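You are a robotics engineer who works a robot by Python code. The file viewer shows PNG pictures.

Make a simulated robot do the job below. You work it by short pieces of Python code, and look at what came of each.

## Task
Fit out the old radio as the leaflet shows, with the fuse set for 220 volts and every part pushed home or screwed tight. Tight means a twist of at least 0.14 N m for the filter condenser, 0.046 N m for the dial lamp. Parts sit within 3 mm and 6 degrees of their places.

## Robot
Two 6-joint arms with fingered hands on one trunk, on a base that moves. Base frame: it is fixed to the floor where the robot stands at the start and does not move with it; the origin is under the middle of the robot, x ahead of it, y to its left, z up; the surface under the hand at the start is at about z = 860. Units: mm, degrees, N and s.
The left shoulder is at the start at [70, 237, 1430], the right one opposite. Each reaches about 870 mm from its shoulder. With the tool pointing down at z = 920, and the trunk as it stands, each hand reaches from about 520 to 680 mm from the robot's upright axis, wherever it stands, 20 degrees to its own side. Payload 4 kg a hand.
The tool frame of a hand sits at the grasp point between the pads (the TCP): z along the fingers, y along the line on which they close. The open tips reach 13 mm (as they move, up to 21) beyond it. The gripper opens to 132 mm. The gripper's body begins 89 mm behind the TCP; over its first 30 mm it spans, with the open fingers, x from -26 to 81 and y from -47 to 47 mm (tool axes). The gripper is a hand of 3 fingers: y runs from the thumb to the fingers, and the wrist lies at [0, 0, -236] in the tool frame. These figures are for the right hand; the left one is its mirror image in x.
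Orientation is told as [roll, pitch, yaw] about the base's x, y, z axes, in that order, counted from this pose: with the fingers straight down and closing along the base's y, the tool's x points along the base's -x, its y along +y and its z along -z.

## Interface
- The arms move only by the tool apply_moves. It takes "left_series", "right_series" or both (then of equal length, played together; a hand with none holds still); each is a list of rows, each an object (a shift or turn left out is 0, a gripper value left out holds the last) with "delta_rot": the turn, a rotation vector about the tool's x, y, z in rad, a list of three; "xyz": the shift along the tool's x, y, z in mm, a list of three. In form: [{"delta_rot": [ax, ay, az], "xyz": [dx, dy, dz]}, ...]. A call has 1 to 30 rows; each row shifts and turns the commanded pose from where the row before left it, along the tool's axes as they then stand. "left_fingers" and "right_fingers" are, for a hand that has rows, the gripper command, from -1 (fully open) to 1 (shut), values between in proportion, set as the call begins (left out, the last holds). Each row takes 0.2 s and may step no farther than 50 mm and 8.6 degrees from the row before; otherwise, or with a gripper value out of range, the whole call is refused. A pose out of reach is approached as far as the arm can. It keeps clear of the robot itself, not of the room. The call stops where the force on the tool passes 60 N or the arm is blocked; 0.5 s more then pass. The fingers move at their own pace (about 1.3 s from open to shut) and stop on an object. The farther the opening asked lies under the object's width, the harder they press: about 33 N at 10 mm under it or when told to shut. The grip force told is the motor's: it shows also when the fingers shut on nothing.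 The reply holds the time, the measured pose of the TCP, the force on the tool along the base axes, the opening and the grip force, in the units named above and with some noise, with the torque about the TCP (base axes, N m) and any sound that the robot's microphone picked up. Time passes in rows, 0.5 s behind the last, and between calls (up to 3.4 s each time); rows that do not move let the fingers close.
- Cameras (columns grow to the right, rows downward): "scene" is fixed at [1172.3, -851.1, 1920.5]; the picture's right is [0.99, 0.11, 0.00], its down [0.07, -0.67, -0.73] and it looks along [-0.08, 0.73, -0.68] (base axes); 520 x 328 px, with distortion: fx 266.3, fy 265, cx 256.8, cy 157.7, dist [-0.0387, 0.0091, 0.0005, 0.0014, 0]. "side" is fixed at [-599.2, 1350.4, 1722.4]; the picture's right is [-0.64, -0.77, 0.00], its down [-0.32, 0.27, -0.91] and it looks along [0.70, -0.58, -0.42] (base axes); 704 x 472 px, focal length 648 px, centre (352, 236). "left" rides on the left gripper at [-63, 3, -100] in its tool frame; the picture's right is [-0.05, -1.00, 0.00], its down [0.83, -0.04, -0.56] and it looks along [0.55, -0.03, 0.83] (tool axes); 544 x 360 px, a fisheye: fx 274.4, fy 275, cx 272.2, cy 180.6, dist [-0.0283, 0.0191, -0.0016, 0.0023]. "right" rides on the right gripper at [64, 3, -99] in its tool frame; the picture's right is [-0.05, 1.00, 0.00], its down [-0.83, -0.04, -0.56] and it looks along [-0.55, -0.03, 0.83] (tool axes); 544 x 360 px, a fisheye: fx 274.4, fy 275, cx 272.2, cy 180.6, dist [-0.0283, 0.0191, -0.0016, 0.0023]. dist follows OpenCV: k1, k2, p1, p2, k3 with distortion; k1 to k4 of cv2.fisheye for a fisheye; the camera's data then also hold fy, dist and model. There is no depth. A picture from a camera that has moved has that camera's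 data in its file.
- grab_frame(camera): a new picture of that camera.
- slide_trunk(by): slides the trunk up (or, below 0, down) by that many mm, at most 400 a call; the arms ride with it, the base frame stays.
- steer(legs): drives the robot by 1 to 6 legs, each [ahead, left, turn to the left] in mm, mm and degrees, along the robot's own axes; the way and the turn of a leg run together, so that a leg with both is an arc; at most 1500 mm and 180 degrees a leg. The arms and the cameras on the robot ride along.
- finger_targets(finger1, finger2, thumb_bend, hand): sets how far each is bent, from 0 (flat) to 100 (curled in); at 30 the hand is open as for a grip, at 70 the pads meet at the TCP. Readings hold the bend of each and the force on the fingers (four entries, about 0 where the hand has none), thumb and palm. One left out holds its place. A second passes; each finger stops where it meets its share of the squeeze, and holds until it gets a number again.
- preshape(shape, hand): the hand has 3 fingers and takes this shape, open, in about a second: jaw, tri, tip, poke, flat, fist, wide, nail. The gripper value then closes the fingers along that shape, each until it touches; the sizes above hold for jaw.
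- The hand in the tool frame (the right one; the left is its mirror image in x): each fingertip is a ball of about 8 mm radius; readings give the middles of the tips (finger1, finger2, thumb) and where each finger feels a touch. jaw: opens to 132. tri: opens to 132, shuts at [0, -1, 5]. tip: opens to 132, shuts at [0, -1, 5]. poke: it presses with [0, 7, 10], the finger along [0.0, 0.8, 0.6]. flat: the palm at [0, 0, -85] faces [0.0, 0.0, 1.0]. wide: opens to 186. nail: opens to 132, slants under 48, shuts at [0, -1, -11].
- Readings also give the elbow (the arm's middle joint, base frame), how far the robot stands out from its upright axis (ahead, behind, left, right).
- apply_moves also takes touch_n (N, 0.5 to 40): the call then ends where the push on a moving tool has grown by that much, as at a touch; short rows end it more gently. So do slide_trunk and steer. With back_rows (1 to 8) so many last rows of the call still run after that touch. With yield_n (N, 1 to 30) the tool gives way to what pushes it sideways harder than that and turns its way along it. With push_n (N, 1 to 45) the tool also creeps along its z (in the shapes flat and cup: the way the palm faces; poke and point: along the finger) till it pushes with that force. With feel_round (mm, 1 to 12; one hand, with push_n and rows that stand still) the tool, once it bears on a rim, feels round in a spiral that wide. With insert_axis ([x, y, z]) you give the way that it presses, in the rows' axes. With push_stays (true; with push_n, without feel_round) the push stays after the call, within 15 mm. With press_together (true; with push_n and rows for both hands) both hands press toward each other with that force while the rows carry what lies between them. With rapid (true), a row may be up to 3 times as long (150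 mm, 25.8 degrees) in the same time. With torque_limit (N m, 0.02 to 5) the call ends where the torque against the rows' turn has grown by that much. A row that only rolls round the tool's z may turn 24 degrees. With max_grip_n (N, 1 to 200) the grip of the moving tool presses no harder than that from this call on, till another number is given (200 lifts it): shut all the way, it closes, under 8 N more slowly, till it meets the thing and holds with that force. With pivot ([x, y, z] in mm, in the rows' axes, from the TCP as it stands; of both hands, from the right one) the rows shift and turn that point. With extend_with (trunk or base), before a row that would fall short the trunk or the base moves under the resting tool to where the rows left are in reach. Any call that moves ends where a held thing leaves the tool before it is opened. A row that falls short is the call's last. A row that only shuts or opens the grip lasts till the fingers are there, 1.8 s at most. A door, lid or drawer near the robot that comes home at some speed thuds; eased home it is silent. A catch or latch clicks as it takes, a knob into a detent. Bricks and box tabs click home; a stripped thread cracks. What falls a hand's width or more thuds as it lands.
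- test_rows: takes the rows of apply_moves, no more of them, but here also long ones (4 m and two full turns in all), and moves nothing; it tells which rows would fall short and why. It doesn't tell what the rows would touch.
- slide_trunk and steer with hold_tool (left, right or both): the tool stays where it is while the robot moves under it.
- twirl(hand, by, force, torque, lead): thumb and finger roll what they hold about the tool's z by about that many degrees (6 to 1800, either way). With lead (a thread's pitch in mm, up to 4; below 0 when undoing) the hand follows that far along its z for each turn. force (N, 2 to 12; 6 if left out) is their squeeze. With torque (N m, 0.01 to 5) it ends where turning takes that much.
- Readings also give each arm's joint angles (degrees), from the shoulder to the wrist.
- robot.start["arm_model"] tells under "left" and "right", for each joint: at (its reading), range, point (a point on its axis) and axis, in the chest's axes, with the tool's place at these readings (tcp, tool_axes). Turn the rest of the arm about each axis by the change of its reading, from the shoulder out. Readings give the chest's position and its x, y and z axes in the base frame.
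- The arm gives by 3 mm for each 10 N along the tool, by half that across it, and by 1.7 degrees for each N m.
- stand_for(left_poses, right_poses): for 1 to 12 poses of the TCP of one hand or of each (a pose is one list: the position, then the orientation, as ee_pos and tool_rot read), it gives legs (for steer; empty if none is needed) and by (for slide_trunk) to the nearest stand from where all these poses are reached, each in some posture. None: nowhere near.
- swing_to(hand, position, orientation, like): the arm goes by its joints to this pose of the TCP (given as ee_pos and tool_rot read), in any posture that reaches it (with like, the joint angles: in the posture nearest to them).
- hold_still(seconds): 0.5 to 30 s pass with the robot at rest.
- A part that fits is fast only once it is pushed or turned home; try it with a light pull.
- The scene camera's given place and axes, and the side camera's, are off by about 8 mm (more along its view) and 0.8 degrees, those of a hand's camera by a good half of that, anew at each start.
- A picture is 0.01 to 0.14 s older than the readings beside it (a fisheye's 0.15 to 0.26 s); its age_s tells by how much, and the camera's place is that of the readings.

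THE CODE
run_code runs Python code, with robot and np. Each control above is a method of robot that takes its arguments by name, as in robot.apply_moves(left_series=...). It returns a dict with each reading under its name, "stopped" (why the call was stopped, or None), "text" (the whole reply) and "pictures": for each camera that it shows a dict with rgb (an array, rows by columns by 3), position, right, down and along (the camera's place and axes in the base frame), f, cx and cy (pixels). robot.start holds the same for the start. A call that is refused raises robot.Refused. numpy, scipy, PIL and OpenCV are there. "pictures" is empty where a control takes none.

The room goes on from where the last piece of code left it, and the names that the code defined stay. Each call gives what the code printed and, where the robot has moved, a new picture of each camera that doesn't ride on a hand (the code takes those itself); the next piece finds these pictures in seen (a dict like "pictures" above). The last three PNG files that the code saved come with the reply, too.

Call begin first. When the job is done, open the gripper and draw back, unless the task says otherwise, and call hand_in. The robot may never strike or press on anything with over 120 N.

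Request:
begin()

```text
The code runs in /workdir/runs/start0.
t: 0.0
left_ee_pos: [367.0, 433.2, 988.9]
left_tool_rot: [0.1, 0.0, 0.1]
left_force: [-0.4, 0.8, -0.5]
left_moment: [-0.03, 0.03, 0.0]
left_width: 131.6
left_gripper_force: 0.0
left_shape: jaw
left_bend: [30.0, 30.0, 30.0]
left_finger forces: [0.1, 0.0, 0.0, 0.1, 0.1, 0.0]
left_fingertips: [[-12.0, 73.9, 4.9], [12.0, 73.8, 4.8], [0.1, -74.9, 4.3]]
left_joint angles: [-16.0, 60.1, 0.0, 110.0, 57.2, -84.1, 107.4]
left_elbow: [54.0, 516.1, 1269.7]
right_ee_pos: [409.1, -365.4, 1160.5]
right_tool_rot: [0.1, 0.2, -0.1]
right_force: [0.1, 0.5, -0.6]
right_moment: [0.02, 0.01, 0.0]
right_width: 131.8
right_gripper_force: 0.1
right_shape: jaw
right_bend: [30.0, 30.0, 30.0]
right_finger forces: [0.0, 0.0, 0.0, 0.0, 0.0, 0.0]
right_fingertips: [[11.9, 74.0, 5.3], [-11.5, 74.3, 4.3], [0.2, -75.7, 3.9]]
right_joint angles: [-27.0, 138.4, 0.0, 124.0, -64.0, 41.6, 124.8]
right_elbow: [204.9, -450.0, 1629.3]
trunk travel left (down, up): [-875.0, 65.0]
robot x, y, heading: [-1.7, -0.3, 0.0]
stands out: [467.0, 235.0, 578.0, 546.0]
chest position: [8.6, -16.0, 1430.1]
chest axes: [[1.0, -0.0003, -0.0059], [0.0003, 0.9999, 0.0105], [0.0059, -0.0105, 0.9999]]
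at 0 s; pictures: scene, side
```

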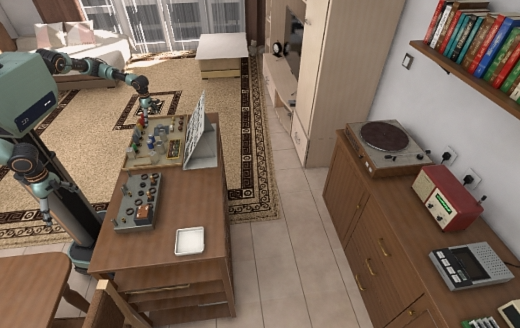

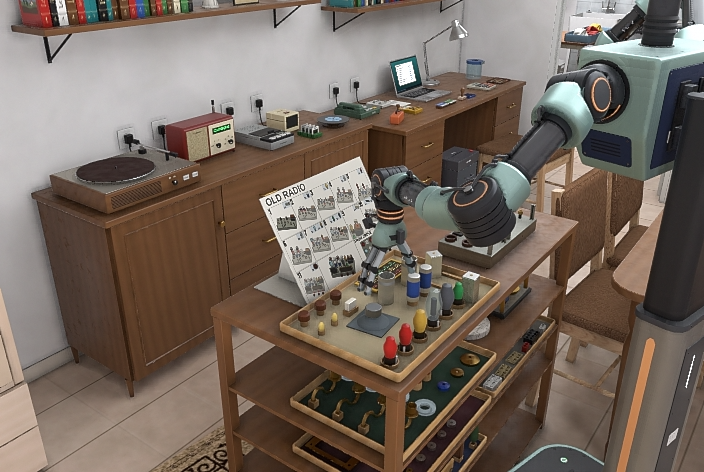

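```python
from PIL import Image
import json, os
print(robot.start.keys())
print(robot.start['arm_model'])
for c in ['left','right']:
    r=robot.grab_frame(camera=c)
    print(r.keys())
    p=r['pictures'][c]
    print({k:v for k,v in p.items() if k!='rgb'})
    Image.fromarray(p['rgb']).resize((1088,720),Image.LANCZOS).save(f'{c}.png')
print(r['text'])
print(os.getcwd(), os.listdir('.'))
```

```text
dict_keys(['stopped', 'text', 't', 'left_ee_pos', 'left_tool_rot', 'left_force', 'left_moment', 'left_width', 'left_gripper_force', 'left_shape', 'left_bend', 'left_finger forces', 'left_fingertips', 'left_joint angles', 'left_elbow', 'right_ee_pos', 'right_tool_rot', 'right_force', 'right_moment', 'right_width', 'right_gripper_force', 'right_shape', 'right_bend', 'right_finger forces', 'right_fingertips', 'right_joint angles', 'right_elbow', 'trunk travel left (down, up)', 'robot x, y, heading', 'stands out', 'chest position', 'chest axes', 'pictures', 'arm_model'])
{'left': {'at': [-15.98, 60.12, 0.0, 110.01, 57.23, -84.1, 107.41], 'range': [[-66.0, 170.0], [-23.0, 147.0], [0.0, 0.0], [2.0, 144.0], [-164.0, 164.0], [-115.0, 115.0], [-172.0, 172.0]], 'point': [[61.6, 182.8, -2.7], [61.6, 252.6, -3.5], [48.7, 335.5, -50.5], [47.3, 528.9, -168.2], [149.4, 523.0, -193.4], [353.4, 459.1, -211.9], [354.0, 458.1, -266.9]], 'axis': [[-0.0001, -0.9999, 0.0105], [0.963, -0.0029, -0.2696], [0.0, 0.0, 0.0], [-0.2338, -0.5069, -0.8297], [-0.9508, 0.2977, 0.086], [-0.2976, -0.9546, 0.0148], [-0.0116, 0.0191, 0.9998]], 'slides': [False, False, False, False, False, False, False], 'tcp': [356.1, 454.6, -448.2], 'tool_axes': [[-0.9999, -0.0018, -0.0116], [-0.0016, 0.9998, -0.0191], [0.0116, -0.0191, -0.9998]]}, 'right': {'at': [-27.01, 138.38, 0.0, 124.01, -64.05, 41.64, 124.76], 'range':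 [[-66.0, 170.0], [-23.0, 147.0], [0.0, 0.0], [2.0, 144.0], [-164.0, 164.0], [-115.0, 115.0], [-172.0, 172.0]], 'point': [[61.5, -152.9, 0.8], [61.5, -222.7, 1.5], [93.8, -285.9, 66.4], [195.8, -433.5, 204.4], [274.9, -413.1, 138.0], [393.6, -335.1, -22.8], [394.1, -336.2, -77.8]], 'axis': [[-0.0001, -0.9999, 0.0105], [-0.8936, 0.0048, 0.4489], [0.0, 0.0, 0.0], [0.2982, 0.7537, 0.5856], [0.553, 0.3636, -0.7496], [-0.569, 0.8221, -0.021], [0.0089, -0.0194, -0.9998]], 'slides': [False, False, False, False, False, False, False], 'tcp': [395.7, -339.7, -259.1], 'tool_axes': [[-1.0, 0.0012, -0.0089], [0.0014, 0.9998, -0.0194], [0.0089, -0.0194, -0.9998]]}}
dict_keys(['stopped', 'text', 'taken', 'pictures'])
{'position': array([ 432.6,  436.9, 1089.7]), 'right': array([ 0.0539, -0.9986, -0.0031]), 'down': array([-0.8311, -0.0465,  0.5541]), 'along': array([-0.5535, -0.0274, -0.8324]), 'f': 274.4, 'cx': 272.2, 'cy': 180.6, 'fy': 275.0, 'dist': array([-0.0283,  0.0191, -0.0016,  0.0023]), 'model': 'fisheye', 'age_s': 0.191}
dict_keys(['stopped', 'text', 'taken', 'pictures'])
{'position': array([ 343.9, -361.7, 1260.3]), 'right': array([5.400e-02, 9.986e-01, 9.000e-04]), 'down': array([ 0.832 , -0.0455,  0.5529]), 'along': array([ 0.5522, -0.0291, -0.8332]), 'f': 274.4, 'cx': 272.2, 'cy': 180.6, 'fy': 275.0, 'dist': array([-0.0283,  0.0191, -0.0016,  0.0023]), 'model': 'fisheye', 'age_s': 0.175}
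taken
/workdir/runs/start0 ['now.json', '.link', '.new', '.mark', '.shown', 'printed.txt', 'left.png', 'pics', 'right.png']
at 0 s; pictures: left.png, right.png
```

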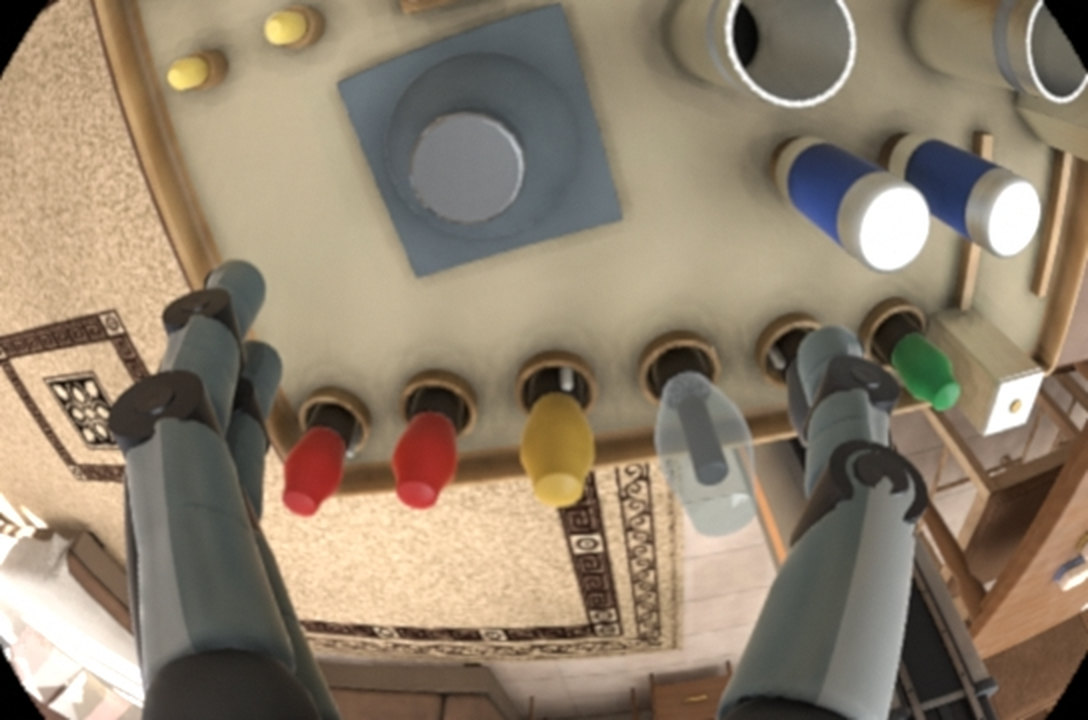

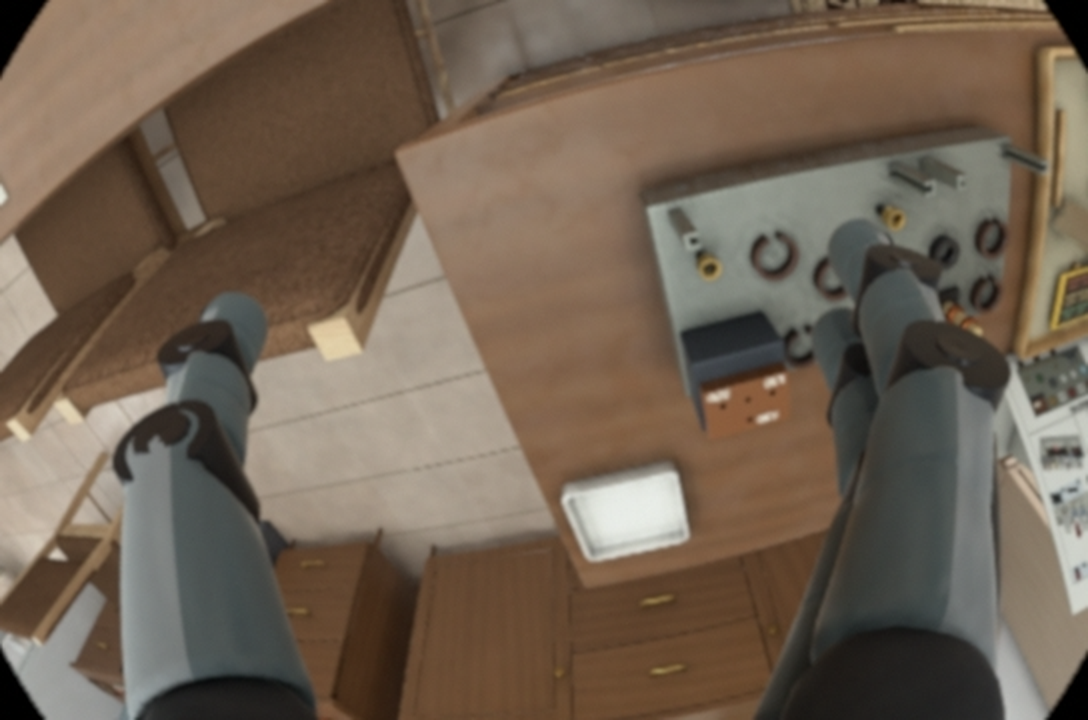

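```python
import cv2
from scipy.spatial.transform import Rotation as Rot
S=robot.start['pictures']
def save(a,name,box=None,k=2):
    im=Image.fromarray(a)
    if box: im=im.crop(box)
    im=im.resize((int(im.width*k),int(im.height*k)),Image.BICUBIC); im.save(name)
save(S['scene']['rgb'],'a.png',(60,70,260,290),5)
save(S['side']['rgb'],'b.png',(230,140,570,400),4)
for c in S: print({k:v for k,v in S[c].items() if k!='rgb'})
print(os.listdir('pics'))
```

```text
{'position': array([1172.3, -851.1, 1920.5]), 'right': array([0.9944, 0.1061, 0.    ]), 'down': array([ 0.072 , -0.6749, -0.7344]), 'along': array([-0.0779,  0.7303, -0.6787]), 'f': 266.3, 'cx': 256.8, 'cy': 157.7, 'fy': 265.0, 'dist': array([-0.0387,  0.0091,  0.0005,  0.0014,  0.    ]), 'model': 'radial', 'age_s': 0.059}
{'position': array([ 343.9, -361.7, 1260.3]), 'right': array([5.400e-02, 9.986e-01, 9.000e-04]), 'down': array([ 0.832 , -0.0455,  0.5529]), 'along': array([ 0.5522, -0.0291, -0.8332]), 'f': 274.4, 'cx': 272.2, 'cy': 180.6, 'fy': 275.0, 'dist': array([-0.0283,  0.0191, -0.0016,  0.0023]), 'model': 'fisheye', 'age_s': 0.175}
{'position': array([ 432.6,  436.9, 1089.7]), 'right': array([ 0.0539, -0.9986, -0.0031]), 'down': array([-0.8311, -0.0465,  0.5541]), 'along': array([-0.5535, -0.0274, -0.8324]), 'f': 274.4, 'cx': 272.2, 'cy': 180.6, 'fy': 275.0, 'dist': array([-0.0283,  0.0191, -0.0016,  0.0023]), 'model': 'fisheye', 'age_s': 0.191}
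{'position': array([-599.2, 1350.4, 1722.4]), 'right': array([-0.6386, -0.7695,  0.    ]), 'down': array([-0.3223,  0.2675, -0.908 ]), 'along': array([ 0.6987, -0.5799, -0.4189]), 'f': 648.4, 'cx': 352.0, 'cy': 236.0, 'age_s': 0.096}
['001_scene.png', '002_left.png', '000_scene.png', '000_left.json', '003_right.png', '000_left.png', '000_scene.json', '001_side.png', '001_side.json', '000_right.png', '002_left.json', '000_side.json', '003_right.json', '001_scene.json', '000_right.json', '000_side.png']
at 0 s; pictures: a.png, b.png
```

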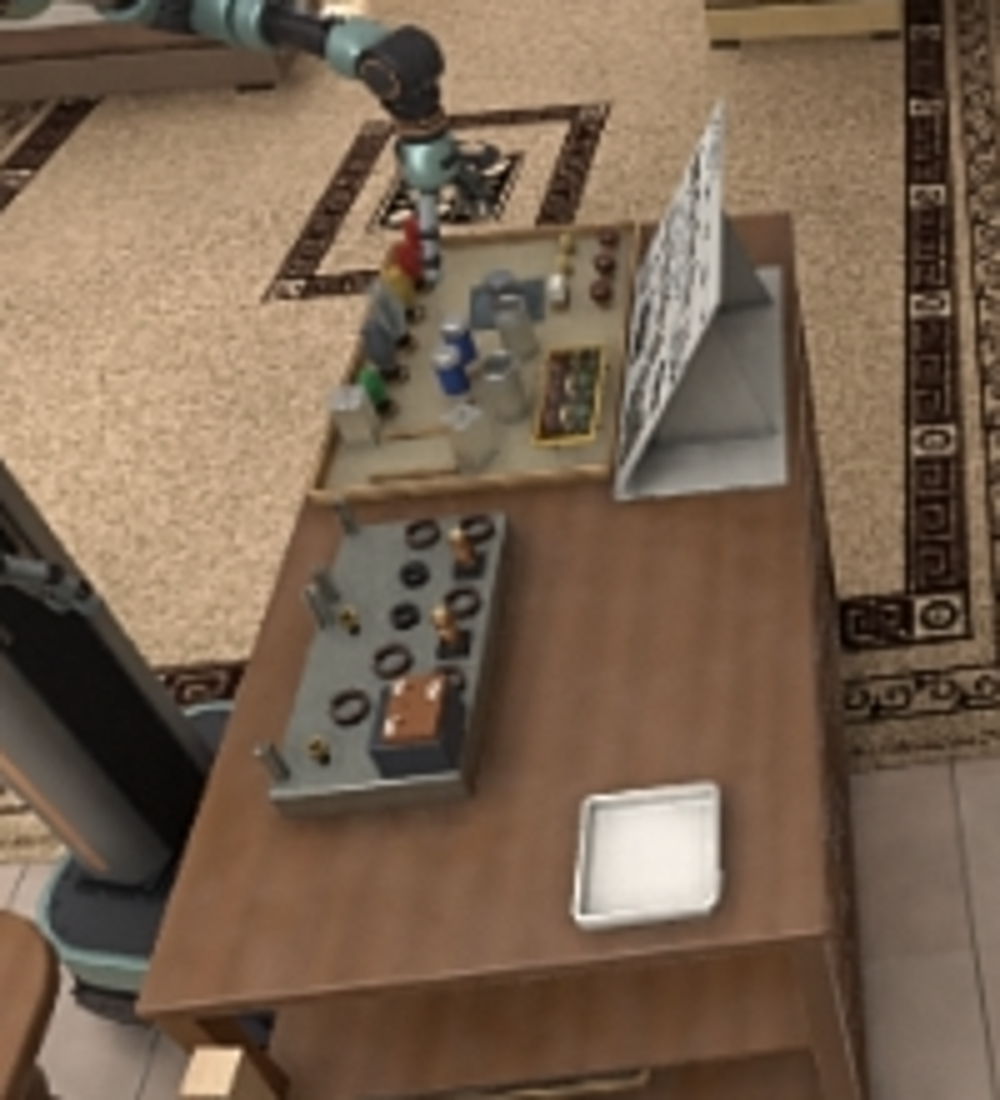

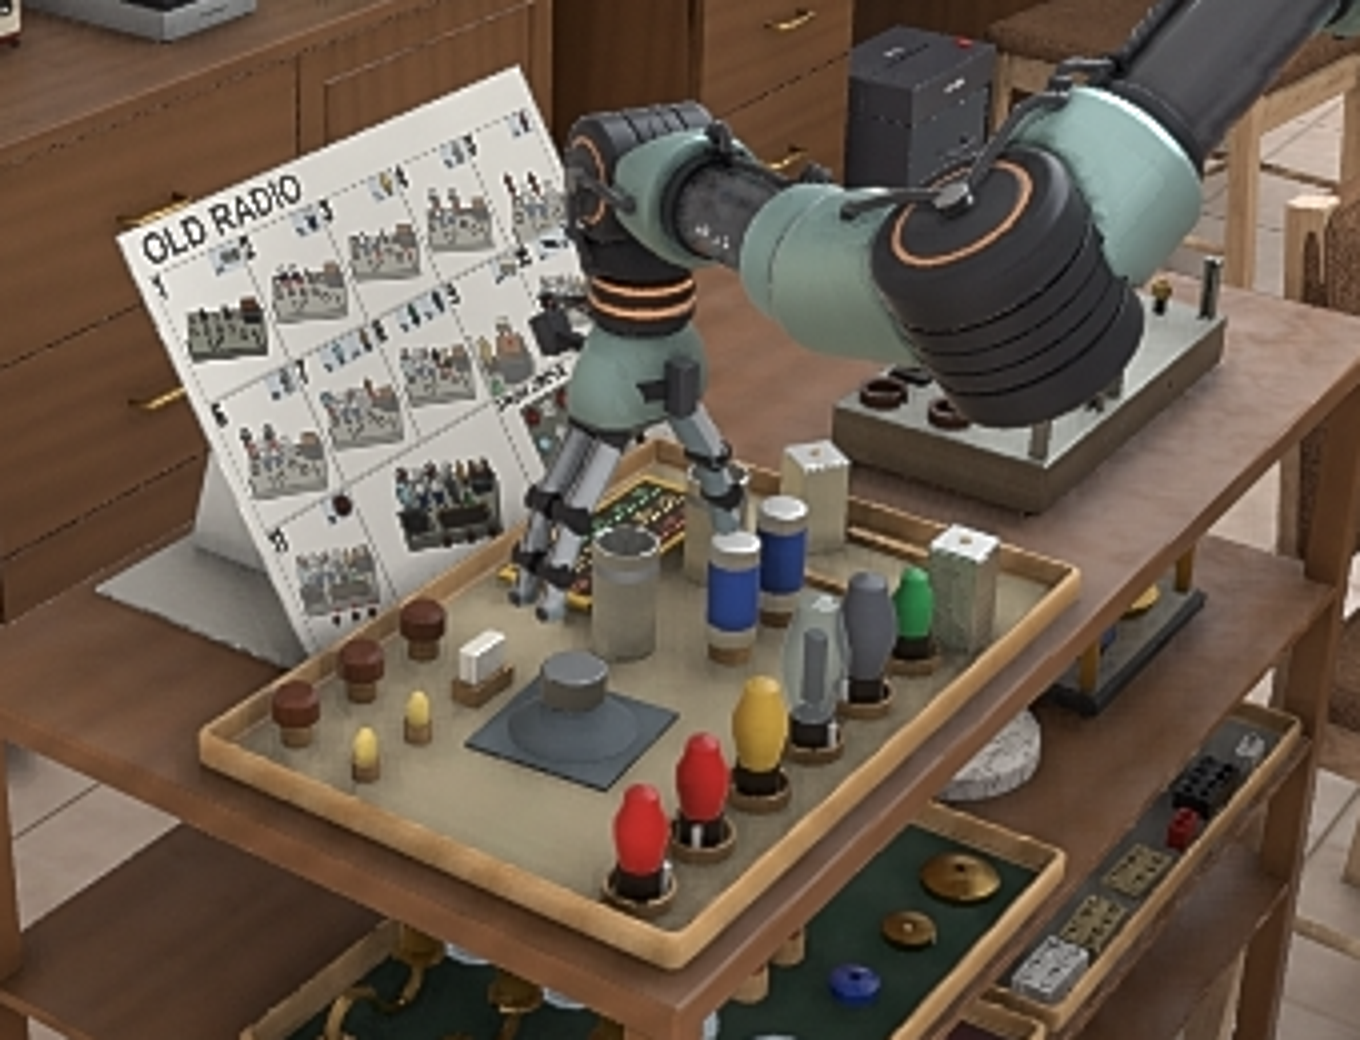

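```python
lib = r'''
import numpy as np, cv2, time, datetime
from PIL import Image, ImageDraw
from scipy.spatial.transform import Rotation as Rot
R0=np.diag([-1.,1,-1])
A=lambda *a: np.array(a[0] if len(a)==1 else a,float)
def rpy2R(r): return Rot.from_euler('xyz',r,degrees=True).as_matrix()@R0
def R2rpy(R): return Rot.from_matrix(R@R0.T).as_euler('xyz',degrees=True)
def Rz(a): return Rot.from_euler('z',a,degrees=True).as_matrix()
def Ry(a): return Rot.from_euler('y',a,degrees=True).as_matrix()
def Rx(a): return Rot.from_euler('x',a,degrees=True).as_matrix()
def unit(v): v=np.asarray(v,float); return v/np.linalg.norm(v)
def proj(p,X):
    X=np.atleast_2d(np.asarray(X,float))-p['position']
    C=np.stack([X@p['right'],X@p['down'],X@p['along']],-1)
    fy=p.get('fy',p['f']); m=p.get('model')
    if m=='fisheye':
        r=np.hypot(C[:,0],C[:,1])+1e-12; th=np.arctan2(r,C[:,2]); k=p['dist']
        td=th*(1+k[0]*th**2+k[1]*th**4+k[2]*th**6+k[3]*th**8)
        x=C[:,0]/r*td; y=C[:,1]/r*td
    else:
        x=C[:,0]/C[:,2]; y=C[:,1]/C[:,2]
        if m=='radial':
            k1,k2,p1,p2,k3=p['dist']; r2=x*x+y*y; s=1+k1*r2+k2*r2**2+k3*r2**3
            x,y=x*s+2*p1*x*y+p2*(r2+2*x*x), y*s+p1*(r2+2*y*y)+2*p2*x*y
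    return np.stack([p['f']*x+p['cx'],fy*y+p['cy']],-1)
def ray(p,uv):
    u,v=uv; fy=p.get('fy',p['f']); m=p.get('model')
    x=(u-p['cx'])/p['f']; y=(v-p['cy'])/fy
    if m=='fisheye':
        td=np.hypot(x,y)+1e-12; th=td; k=p['dist']
        for _ in range(30): th=td/(1+k[0]*th**2+k[1]*th**4+k[2]*th**6+k[3]*th**8)
        d=A(x/td*np.sin(th),y/td*np.sin(th),np.cos(th))
    else:
        if m=='radial':
            o=cv2.undistortPoints(np.array([[[x,y]]],float),np.eye(3),np.array(p['dist'],float))[0,0]; x,y=o
        d=A(x,y,1)
    return unit(d[0]*p['right']+d[1]*p['down']+d[2]*p['along'])
def onz(p,uv,z):
    d=ray(p,uv); o=p['position']; return o+d*(z-o[2])/d[2]
def tri(obs):
    M=np.zeros((3,3)); b=np.zeros(3)
    for p,uv in obs:
        d=ray(p,uv); Q=np.eye(3)-np.outer(d,d); M+=Q; b+=Q@p['position']
    X=np.linalg.solve(M,b)
    return X,[round(float(np.linalg.norm(proj(p,X)[0]-A(uv))),1) for p,uv in obs]
def save(a,name,box=None,k=2):
    if isinstance(a,dict): a=a['rgb']
    im=Image.fromarray(a)
    if box: im=im.crop(box)
    im=im.resize((int(im.width*k),int(im.height*k)),Image.BICUBIC); im.save(name)
def warp(p,o,ex,ey,w,h,s):
    # picture of the plane o+ex*i/s+ey*j/s, w x h mm, s px per mm
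    i,j=np.meshgrid(np.arange(int(w*s))/s,np.arange(int(h*s))/s)
    X=A(o)+i.reshape(-1,1)*A(ex)+j.reshape(-1,1)*A(ey)
    uv=proj(p,X).reshape(i.shape+(2,)).astype(np.float32)
    return cv2.remap(p['rgb'],uv[...,0],uv[...,1],cv2.INTER_CUBIC)
'''
open('lib.py','w').write(lib); exec(lib)
sc=S['scene']; sd=S['side']
# leaflet corners: top-left, top-right ; crop a: (60,70) k5 ; crop b (230,140) k4
fa=lambda x,y:(60+x/5-.4,70+y/5-.4); fb=lambda x,y:(230+x/4-.4,140+y/4-.4)
print(tri([(sc,fa(720,100)),(sd,fb(118,237))]))
print(tri([(sc,fa(720,303)),(sd,fb(518,67))]))
print('BL',onz(sd,fb(310,655),860),'BR',onz(sc,fa(618,495),860))
print('tray',tri([(sc,fa(312,495)),(sd,fb(1078,572))]))
print('tray',tri([(sc,fa(636,225)),(sd,fb(202,738))]))
print('table',tri([(sc,fa(140,1012)),(S['right'],(199,76))]))
for u in [(825,935),(790,212),(140,1012)]: print(onz(sc,fa(*u),860))
print('chassis',tri([(sc,fa(272,797)),(S['right'],(323,103)),(sd,fb(1225,320))]))
print('chassis',tri([(sc,fa(507,513)),(sd,fb(836,403))]))
```

```text
(array([ 695.88416859,  572.47196709, 1133.63266653]), [0.2, 0.6])
(array([ 800.4525845 ,  163.2456421 , 1135.22036763]), [0.3, 0.5])
BL [592.94044397 512.17455507 860.        ] BR [647.4277802  155.59075389 860.        ]
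tray (array([317.96882379,  88.60730109, 888.94689305]), [1.0, 2.0])
tray (array([520.22285804, 646.44790145, 888.56366236]), [0.4, 1.1])
table (array([ 424.4748712 , -469.48032751,  848.58045032]), [3.0, 6.3])
[ 981.12474474 -335.37671086  860.        ]
[716.39442033 746.91540811 860.        ]
[ 439.10557199 -466.04624477  860.        ]
chassis (array([ 470.65407385, -292.63266682,  906.58750457]), [2.7, 10.4, 2.7])
chassis (array([563.58219521,  60.63715999, 916.29992426]), [0.7, 1.2])
at 0 s; pictures: none, as the robot has not moved
```

```python
lib2 = r'''
class St: pass
st=St(); st.r=robot.start; st.n=0; st.pics={}
def upd(r):
    if 'left_ee_pos' in r: st.r=r
    if r.get('stopped'): print('STOPPED:',r['stopped'])
    for l in r['text'].split('\n'):
        if any(w in l.lower() for w in ['sound','heard','click','thud','short','crack']): print('  !!',l)
    return r
def pose(h): return A(st.r[h+'_ee_pos']), rpy2R(st.r[h+'_tool_rot'])
def show(h):
    r=st.r
    print(h,'t',r['t'],'p',np.round(r[h+'_ee_pos'],1),'rpy',np.round(r[h+'_tool_rot'],1),'F',np.round(r[h+'_force'],1),'M',np.round(r[h+'_moment'],3),'w',r[h+'_width'],'g',r[h+'_gripper_force'],'q',np.round(r[h+'_joint angles']).astype(int))
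def mkrows(p0,Ra,p1,Rb,step=25,astep=6,n=None):
    rv=Rot.from_matrix(Ra.T@Rb).as_rotvec()
    if n is None: n=int(max(1,np.ceil(np.linalg.norm(p1-p0)/step-1e-9),np.ceil(np.degrees(np.linalg.norm(rv))/astep-1e-9)))
    rows=[]; R=Ra.copy(); d=(p1-p0)/n; dR=Rot.from_rotvec(rv/n).as_matrix()
    for i in range(n):
        rows.append({'xyz':[float(x) for x in R.T@d],'delta_rot':[float(x) for x in rv/n]}); R=R@dR
    return rows
def asR(R): 
    R=np.asarray(R,float); return rpy2R(R) if R.shape==(3,) else R
def play(h,rows,fing=None,**kw):
    r=None
    for i in range(0,len(rows),30):
        a={h+'_series':rows[i:i+30]}
        if fing is not None: a[h+'_fingers']=float(fing)
        r=upd(robot.apply_moves(**a,**kw))
        if r['stopped']: break
    return r
def test(h,p,R=None,frm=None):
    p0,Ra=pose(h); rows=[]
    pts=(frm or [])+[(p,R)]
    for p,R in pts:
        Rb=Ra if R is None else asR(R)
        rows+=mkrows(p0,Ra,A(p),Rb,n=max(1,28//len(pts))); p0,Ra=A(p),Rb
    return robot.test_rows(**{h+'_series':rows})
def go(h,p=None,R=None,step=25,astep=6,fing=None,quiet=False,**kw):
    p0,Ra=pose(h); Rb=Ra if R is None else asR(R); p=p0 if p is None else A(p)
    r=play(h,mkrows(p0,Ra,p,Rb,step,astep),fing,**kw)
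    if not quiet: show(h)
    return r
def snap(c,name=None):
    p=robot.grab_frame(camera=c)['pictures'][c]
    if c in('left','right'): p['tcp']=pose(c); p['r']=st.r
    if name: st.pics[name]=p
    return p
def still(s=0.5): return upd(robot.hold_still(seconds=s))
'''
open('lib2.py','w').write(lib2); exec(lib2)
r=test('left',(520,330,1080),(0,-75,14),frm=[((367,433,1090),None)])
print(r)
```

```text
{'stopped': None, 'text': "left hand would fall short: row 12, 13, 15, 16, 17, 18, 20 (row 12: the arm can't take that pose from this posture; short by 8.0 mm and 0.0 degrees; another posture of the arm reaches the last pose; with extend_with the robot looks for a place from which the rows are in reach)\nleft fingertips at the last pose, as now bent (base frame): [[509.0, 406.0, 1090.0], [503.0, 404.0, 1067.0], [541.0, 260.0, 1079.0]]", 'left hand would fall short': "row 12, 13, 15, 16, 17, 18, 20 (row 12: the arm can't take that pose from this posture; short by 8.0 mm and 0.0 degrees; another posture of the arm reaches the last pose; with extend_with the robot looks for a place from which the rows are in reach)", 'left fingertips at the last pose, as now bent (base frame)': [[509.0, 406.0, 1090.0], [503.0, 404.0, 1067.0], [541.0, 260.0, 1079.0]], 'pictures': {}}
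at 0 s; pictures: scene, side
```

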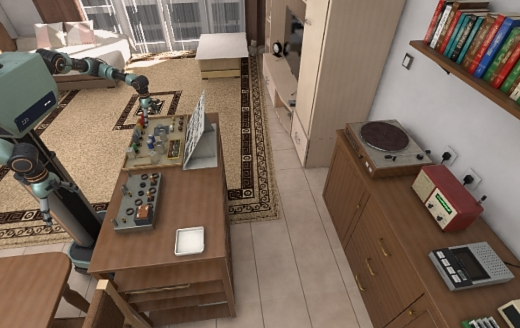

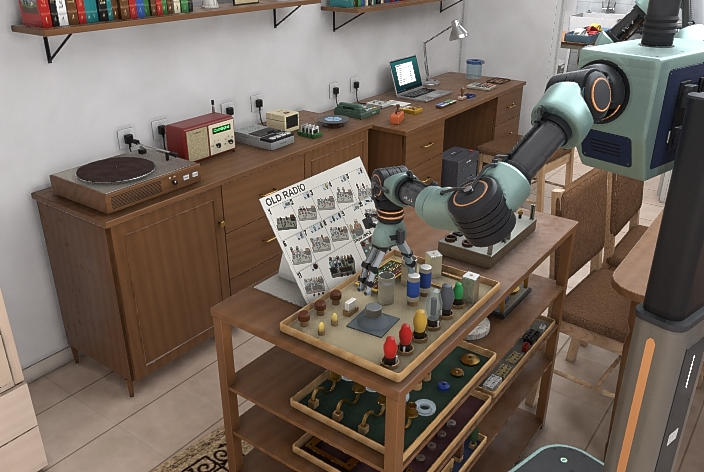

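```python
lib3 = r'''
from scipy.optimize import least_squares
AM=robot.start['arm_model']
IDX=[0,1,3,4,5,6]
def rotm(ax,a):
    K=np.array([[0,-ax[2],ax[1]],[ax[2],0,-ax[0]],[-ax[1],ax[0],0]]); return np.eye(3)+np.sin(a)*K+(1-np.cos(a))*K@K
def chest(): return A(st.r['chest position']), A(st.r['chest axes']).T
def fk(h,q,ch=None,full=False):
    m=AM[h]; R=np.eye(3); t=np.zeros(3); pts=[]; axs=[]
    for i in IDX:
        ax=unit(m['axis'][i]); pt=A(m['point'][i]); pts.append(R@pt+t); axs.append(R@ax)
        Q=rotm(ax,np.radians(q[i]-m['at'][i])); t=R@(pt-Q@pt)+t; R=R@Q
    cp,cR=ch or chest()
    p=cR@(R@A(m['tcp'])+t)+cp; Rt=cR@R@A(m['tool_axes']).T
    if full: return p,Rt,[cR@x+cp for x in pts],[cR@x for x in axs]
    return p,Rt
def ik1(h,p,R,q0,ch=None,it=40):
    q=A(q0).copy(); rg=A(AM[h]['range']); ch=ch or chest()
    for _ in range(it):
        pp,RR,pts,axs=fk(h,q,ch,True)
        e=np.r_[(p-pp),200*Rot.from_matrix(R@RR.T).as_rotvec()]
        if np.linalg.norm(e)<.2: break
        J=np.array([np.r_[np.cross(a,pp-x),200*a] for a,x in zip(axs,pts)]).T
        d=np.linalg.solve(J.T@J+100*np.eye(6),J.T@e); d*=min(1,.5/np.abs(d).max())
        q[IDX]+=np.degrees(d); q=np.clip(q,rg[:,0],rg[:,1])
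    return q,np.linalg.norm(e)
def iks(h,p,R,ch=None,n=24):
    R=asR(R); rg=A(AM[h]['range']); rs=np.random.RandomState(0); out=[]
    for k in range(n):
        q0=A(st.r[h+'_joint angles']) if k==0 else rs.uniform(rg[:,0],rg[:,1])
        q,e=ik1(h,A(p),R,q0,ch)
        if e<1 and not any(np.abs(q-o).max()<3 for o in out): out.append(q)
    return out
def margin(h,q):
    rg=A(AM[h]['range']); return np.minimum(q-rg[:,0],rg[:,1]-q)[IDX].min()
def track(h,pts,q=None,ch=None,start=None):
    q=A(st.r[h+'_joint angles']) if q is None else q; p0,Ra=start or fk(h,q,ch); worst=99; we=0
    for p,R in pts:
        Rb=Ra if R is None else asR(R); p=A(p); rv=Rot.from_matrix(Ra.T@Rb).as_rotvec()
        n=int(max(2,np.linalg.norm(p-p0)/30,np.degrees(np.linalg.norm(rv))/10))
        for s in np.linspace(0,1,n+1)[1:]:
            q,e=ik1(h,p0+(p-p0)*s,Ra@Rot.from_rotvec(rv*s).as_matrix(),q,ch); worst=min(worst,margin(h,q)); we=max(we,e)
        p0,Ra=p,Rb
    return np.round(q),round(worst,1),round(we,1)
'''
open('lib3.py','w').write(lib3); exec(lib3)
for h in ['left','right']:
    p,R=fk(h,st.r[h+'_joint angles']); print(p,R2rpy(R))
for pp,rr in [((520,330,1080),(0,-75,14)),((600,350,1080),(0,-75,14)),((560,480,1050),(0,-75,14)),((640,200,1050),(0,-75,14)),((450,300,950),(0,0,0)),((500,0,950),(0,0,0)),((550,-200,950),(0,0,0))]:
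    print(pp,rr)
    for h in ['left','right']:
        for q in iks(h,pp,rr): print('  ',h,np.round(q),np.round(fk(h,q,full=True)[2][2]))
```

```text
[362.03938755 443.20681799 984.4154336 ] [-0.48107343 -0.31064733  0.08228636]
[ 402.86204616 -352.93182145 1165.23692231] [-0.48059393 -0.20385687 -0.16432182]
(520, 330, 1080) (0, -75, 14)
   left [-21.  12.   0. 120. -30. -30. 132.] [ -17.  302. 1126.]
   left [-22.  12.   0. 120. 150.  30. -48.] [ -17.  302. 1126.]
(600, 350, 1080) (0, -75, 14)
   left [ -7.  13.   0. 107. -22. -31. 127.] [  63.  310. 1115.]
   left [ -7.  13.   0. 107. 158.  31. -53.] [  63.  310. 1115.]
(560, 480, 1050) (0, -75, 14)
   left [-16.  39.   0. 100. -32. -21. 164.] [  30.  439. 1182.]
   left [-16.  39.   0. 100. 148.  21. -16.] [  30.  439. 1182.]
(640, 200, 1050) (0, -75, 14)
   left [  0. -16.   0.  93. -51. -23. 126.] [ 102.  148. 1121.]
   left [  0. -16.   0.  93. 129.  23. -54.] [ 102.  148. 1121.]
(450, 300, 950) (0, 0, 0)
   left [   7.   12.    0.  100.   13. -107.   92.] [ 140.  306. 1122.]
(500, 0, 950) (0, 0, 0)
(550, -200, 950) (0, 0, 0)
   right [  26.   -5.    0.   76.   -5. -101.  -89.] [ 235. -210. 1154.]
at 0 s; pictures: none, as the robot has not moved
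```

```python
lib3=lib3.replace("A(st.r['chest axes']).T","A(st.r['chest axes'])"); open('lib3.py','w').write(lib3); exec(lib3)
for h in ['left','right']:
    p,R=fk(h,st.r[h+'_joint angles']); print(p,R2rpy(R))
print(track('left',[((380,440,1030),None),((480,420,1070),(0,-40,7)),((520,380,1090),(0,-75,14))]))
print(test('left',(520,380,1090),(0,-75,14),frm=[((380,440,1030),None),((480,420,1070),(0,-40,7))])['text'])
```

```text
[367.05775415 434.00392111 979.0679592 ] [-1.68566896 -0.9845302   0.130281  ]
[ 406.12184164 -358.13302939 1177.03934127] [-1.68224181 -0.88294124 -0.11854563]
(array([-24.,  30.,   0., 121., -29., -34., 148.]), np.float64(18.2), np.float64(4.5))
every row is in reach
left fingertips at the last pose, as now bent (base frame): [[508.0, 456.0, 1100.0], [502.0, 455.0, 1077.0], [541.0, 311.0, 1089.0]]
at 0 s; pictures: scene, side
```

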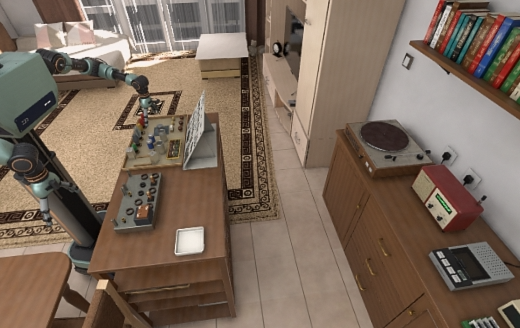

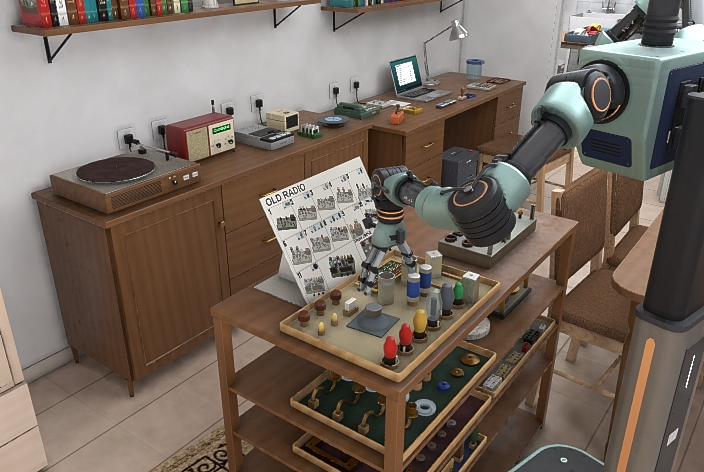

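```python
lib3=lib3.replace("A(st.r['chest axes'])","A(st.r['chest axes']).T"); open('lib3.py','w').write(lib3); exec(lib3)
go('left',(380,440,1030)); go('left',(480,420,1070),(0,-40,7)); r=go('left',(520,340,1090),(0,-80,14))
print(r['text'])
p=snap('left','L0'); save(p,'a.png',k=2.5)
```

```text
left t 1.6 p [ 379.7  442.6 1029.3] rpy [0.2 0.1 0.1] F [-0.5 -1.1 -0.4] M [-0.03 -0.01  0.01] w 131.6 g 0.0 q [-14  68   0 111  65 -84 110]
left t 3.6 p [ 480.2  417.6 1070. ] rpy [  0.8 -39.6   7.2] F [-0.2 -0.4  0.7] M [-0.03  0.01 -0.01] w 131.6 g 0.1 q [-31  82   0 123  27 -44 156]
left t 5.7 p [ 517.4  340.6 1092.7] rpy [ -4.6 -80.4  18.2] F [-0.1 -0.4  0.9] M [-0.03 -0.01  0.02] w 131.6 g 0.0 q [-25  18   0 119 -44 -25 153]
t: 5.7
left_ee_pos: [517.4, 340.6, 1092.7]
left_tool_rot: [-4.6, -80.4, 18.2]
left_force: [-0.1, -0.4, 0.9]
left_moment: [-0.03, -0.01, 0.02]
left_width: 131.6
left_gripper_force: 0.0
left_shape: jaw
left_bend: [30.0, 30.0, 30.0]
left_finger forces: [0.0, 0.0, 0.0, 0.1, 0.0, 0.0]
left_fingertips: [[-12.0, 73.9, 4.9], [12.0, 73.8, 4.8], [0.1, -74.9, 4.3]]
left_joint angles: [-24.7, 18.3, 0.0, 119.0, -43.9, -25.3, 153.2]
left_elbow: [-30.3, 334.1, 1140.1]
right_ee_pos: [408.8, -365.0, 1160.4]
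right_tool_rot: [0.1, 0.3, -0.1]
right_force: [-0.3, 0.3, 0.0]
right_moment: [-0.01, 0.02, 0.0]
right_width: 131.8
right_gripper_force: 0.0
right_shape: jaw
right_bend: [30.0, 30.0, 30.0]
right_finger forces: [0.1, 0.1, 0.0, 0.1, 0.1, 0.0]
right_fingertips: [[11.9, 74.0, 5.3], [-11.5, 74.3, 4.3], [0.2, -75.7, 3.9]]
right_joint angles: [-27.0, 138.3, 0.0, 124.1, -64.1, 41.7, 124.8]
right_elbow: [203.8, -451.8, 1630.1]
left joints allow a turn about the tool's z of: [320.0, -20.0]
trunk travel left (down, up): [-875.0, 65.0]
robot x, y, heading: [-1.6, -0.5, 0.0]
stands out: [550.0, 235.0, 425.0, 546.0]
chest position: [7.6, -15.8, 1430.7]
chest axes: [[1.0, -0.0004, -0.0059], [0.0005, 0.9999, 0.0109], [0.0059, -0.0109, 0.9999]]
at 6 s; pictures: scene, side, a.png
```

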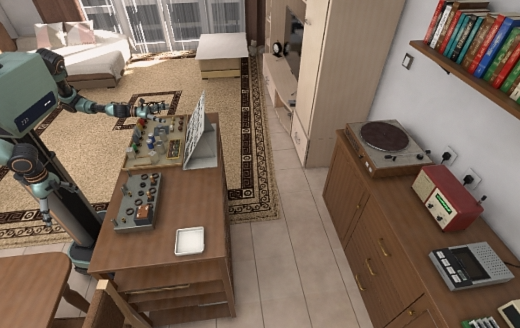

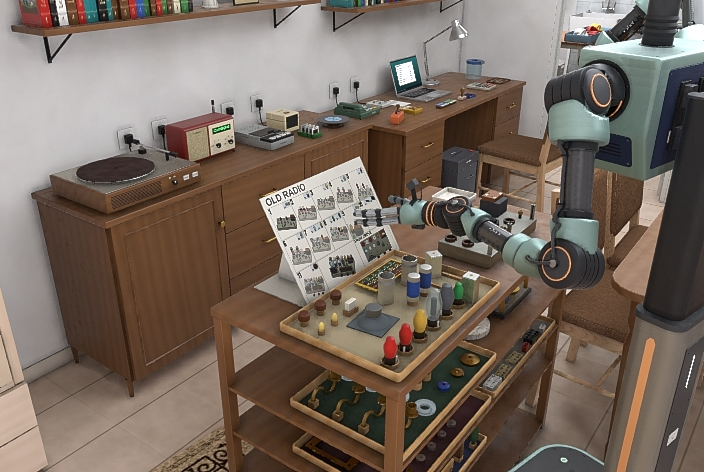

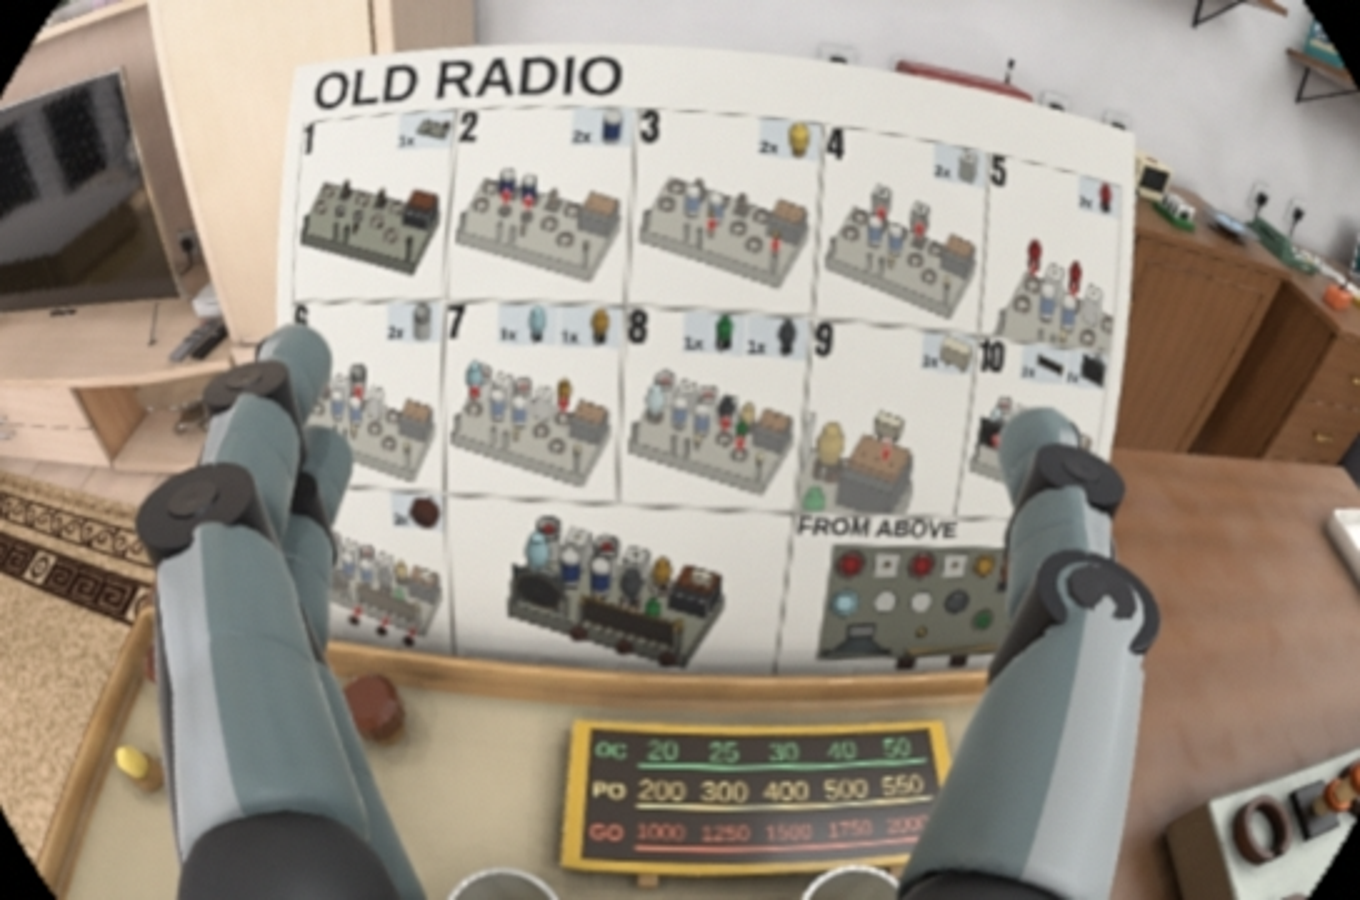

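```python
p=st.pics['L0']; f=lambda x,y,k=2.5:((x+.5)/k-.5,(y+.5)/k-.5)
TL,e=tri([(sc,fa(720,100)),(sd,fb(118,237)),(p,f(297,65))]); print(TL,e)
TR,e=tri([(sc,fa(720,303)),(sd,fb(518,67)),(p,f(1135,133))]); print(TR,e)
X,e=tri([(sd,fb(490,404)),(p,f(790,512))]); print(X,e)
X2,e=tri([(sd,fb(327,488)),(p,f(445,493))]); print(X2,e)
ex=unit(TR-TL); 
for Y in (X,X2):
    ey=unit((Y-TL)-ex*((Y-TL)@ex)); print(ex,ey)
print(p['position'],p['along'])
```

```text
[ 692.88686907  576.06381564 1128.5340514 ] [0.3, 3.0, 6.8]
[ 798.79812501  164.71072352 1129.37752352] [1.0, 2.0, 6.5]
[641.63378882 314.00996298 957.49385331] [2.4, 6.0]
[617.11303995 469.42788647 949.08008028] [4.0, 8.9]
[ 0.24933809 -0.96841447  0.00198572] [-0.53880955 -0.14043074 -0.8306404 ]
[ 0.24933809 -0.96841447  0.00198572] [-0.4705181  -0.12293618 -0.87378453]
[ 431.   323.7 1170.9] [ 0.7172  0.133  -0.6841]
at 6 s; pictures: none, as the robot has not moved
```

```python
lex=unit(A(.2493,-.9684,0)); ley=unit(A(-.50,-.129,-.856)); ln=np.cross(ley,lex); ln*=np.sign(ln[2]); print(ln)
def lp(a,b,d): return TL+lex*a+ley*b+ln*d
def lw(p,a,b,w,h,s=7): return warp(p,lp(a,b,0),lex,ley,w,h,s)
Rl=rpy2R((0,-80,14.4))
for a in (90,215,340):
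    print(lp(a,75,55), track('left',[(lp(a,75,55),Rl)]))
go('left',lp(215,75,55),Rl); p=snap('left','L1'); save(p,'a.png',k=2.5)
```

```text
[-0.82922986 -0.21347274  0.51653378]
[ 632.20511146  467.48657918 1092.72340166] (array([ -2.,  31.,   0.,  93., -24., -19., 147.]), np.float64(17.8), np.float64(0.1))
[ 663.36840536  346.43349532 1092.72340166] (array([  4.,   9.,   0.,  95., -30., -24., 130.]), np.float64(26.5), np.float64(0.0))
[ 694.53169925  225.38041145 1092.72340166] (array([ 10., -11.,   0.,  87., -52., -23., 132.]), np.float64(12.1), np.float64(0.1))
left t 7.4 p [ 665.2  345.8 1092.3] rpy [ -0.3 -80.2  14.3] F [-0.7 -0.5  0.1] M [-0.01 -0.03  0.04] w 131.6 g 0.0 q [  3  12   0  95 -29 -23 132]
at 7 s; pictures: scene, side, a.png
```

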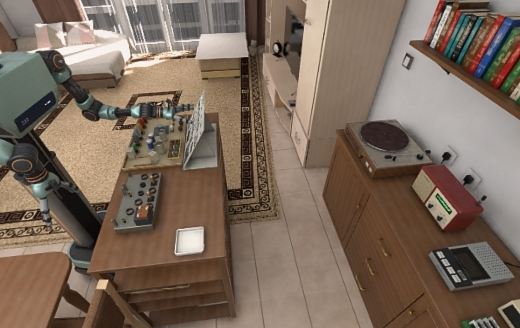

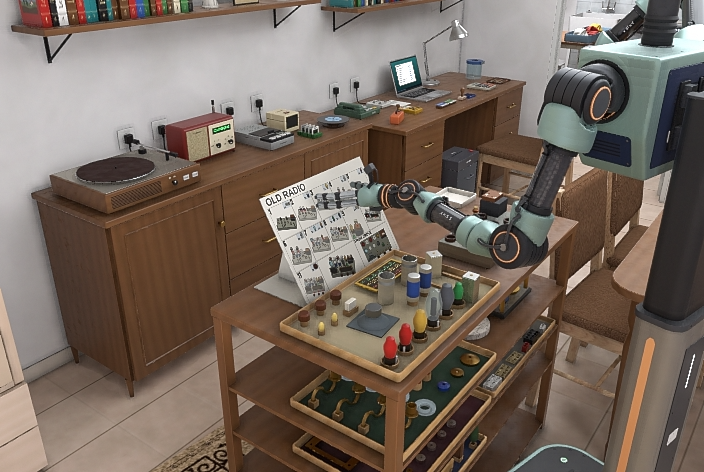

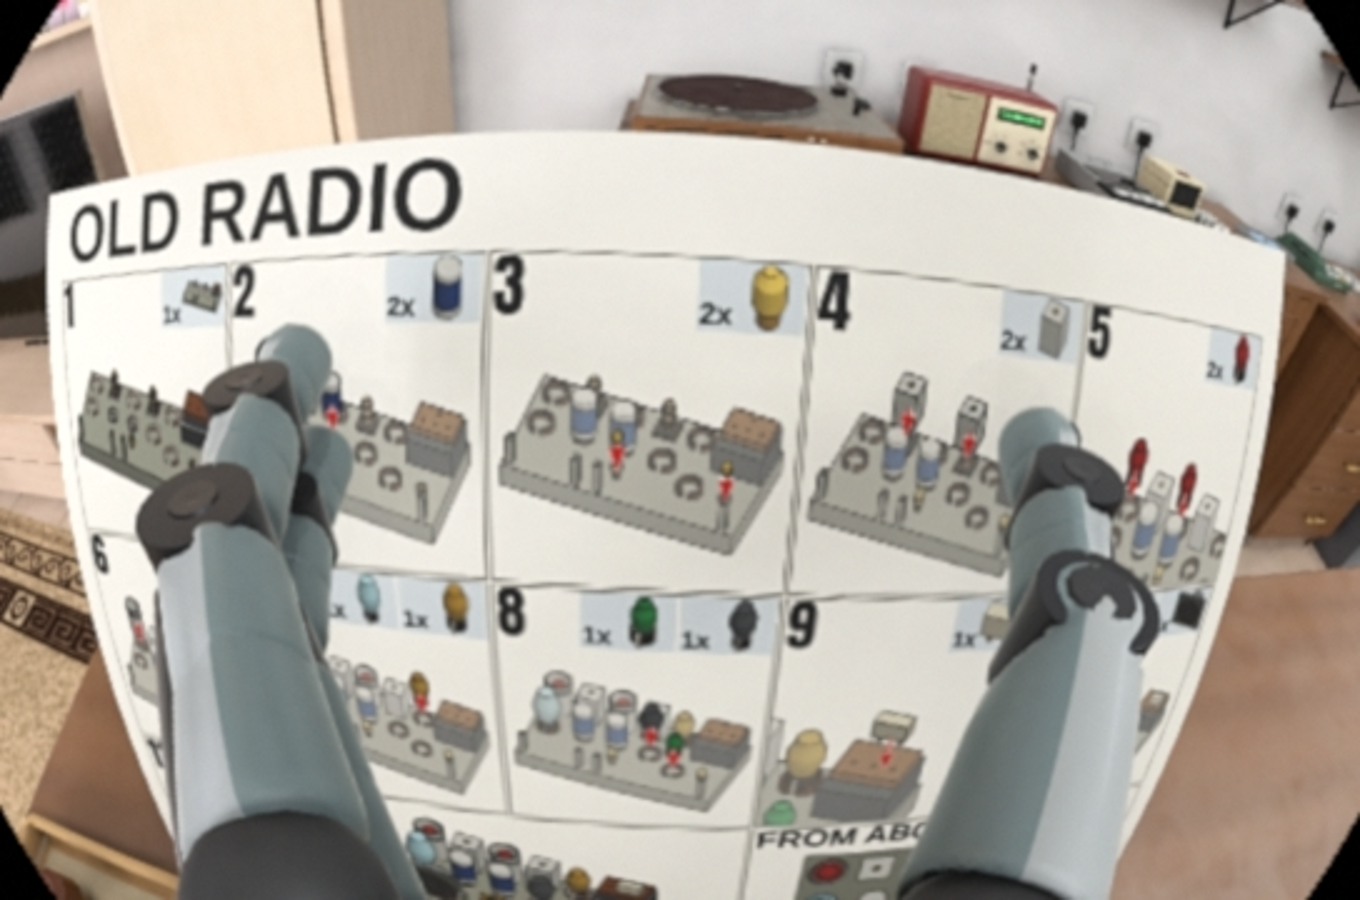

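```python
p0,p1=st.pics['L0'],st.pics['L1']
for u0,u1 in [((297,65),(50,195)),((1135,133),(1285,257)),((625,305),(490,580)),((812,320),(785,595)),((790,512),(752,828))]:
    X,e=tri([(p0,f(*u0)),(p1,f(*u1))]); print(np.round([(X-TL)@lex,(X-TL)@ley,(X-TL)@ln],1),e)
ims=[]
for nm,a,b in [('a',90,85),('b',90,165),('c',215,165),('d',340,165),('e',340,85)]:
    print(track('left',[(lp(a,b,48),Rl)]))
    go('left',lp(a,b,48),Rl); p=snap('left','L2'+nm)
    ims.append(lw(p,a-95,b-60,190,105,7))
Image.fromarray(np.vstack([ims[0],ims[4]])).save('a.png')
Image.fromarray(np.vstack([ims[1],ims[2]])).save('b.png')
Image.fromarray(ims[3]).save('c.png')
```

```text
[0.6 8.4 2.1] [1.1, 1.5]
[418.7  11.    5.7] [0.2, 0.3]
[166.2 127.3  -2.7] [0.5, 0.9]
[248.9 129.3  -5.4] [0.1, 0.2]
[246.2 216.4  -1.8] [0.8, 1.0]
(array([ -2.,  30.,   0.,  91., -27., -17., 149.]), np.float64(23.2), np.float64(0.1))
left t 10.0 p [ 630.5  468.9 1081.4] rpy [  0.1 -79.9  14.2] F [ 0.2  1.3 -0.4] M [-0.02  0.03 -0.03] w 131.6 g 0.1 q [ -3  32   0  91 -30 -16 155]
(array([ -8.,  26.,   0.,  86., -65., -13., 172.]), np.float64(0.0), np.float64(42.2))
  !! left hand out of reach, approached as far as the arm can: row 4 (row 4: joint 6 at its end (1 is at the shoulder); short by 20.0 mm and 1.0 degrees)
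left t 12.0 p [ 603.1  459.2 1027.9] rpy [  1.1 -79.1  13.5] F [ 1.2  0.2 -0.3] M [0.05 0.02 0.  ] w 131.6 g 0.0 q [ -7  29   0  87 -53 -13 175]
(array([ -3.,   7.,   0.,  88., -62., -15., 161.]), np.float64(4.1), np.float64(0.1))
left t 13.8 p [ 623.   335.2 1012.3] rpy [ -1.5 -80.1  15.7] F [-0.1  0.4  0.1] M [ 0.02  0.   -0.03] w 131.6 g 0.1 q [ -4   8   0  88 -63 -14 165]
(array([  3., -11.,   0.,  80., -87., -17., 168.]), np.float64(3.7), np.float64(0.2))
left t 15.7 p [ 656.5  216.3 1011.2] rpy [ -0.1 -80.3  14.3] F [-0.5 -1.4 -0.4] M [-0.03 -0.02  0.  ] w 131.6 g 0.2 q [  3 -10   0  81 -86 -16 169]
(array([ 10., -10.,   0.,  85., -56., -21., 136.]), np.float64(12.7), np.float64(0.1))
left t 16.9 p [ 694.9  228.3 1080.5] rpy [  0.4 -80.1  14.6] F [-0.4  0.1 -0.2] M [ 0.01  0.   -0.02] w 131.6 g 0.1 q [  8  -9   0  87 -54 -21 136]
at 17 s; pictures: scene, side, a.png, b.png, c.png
```

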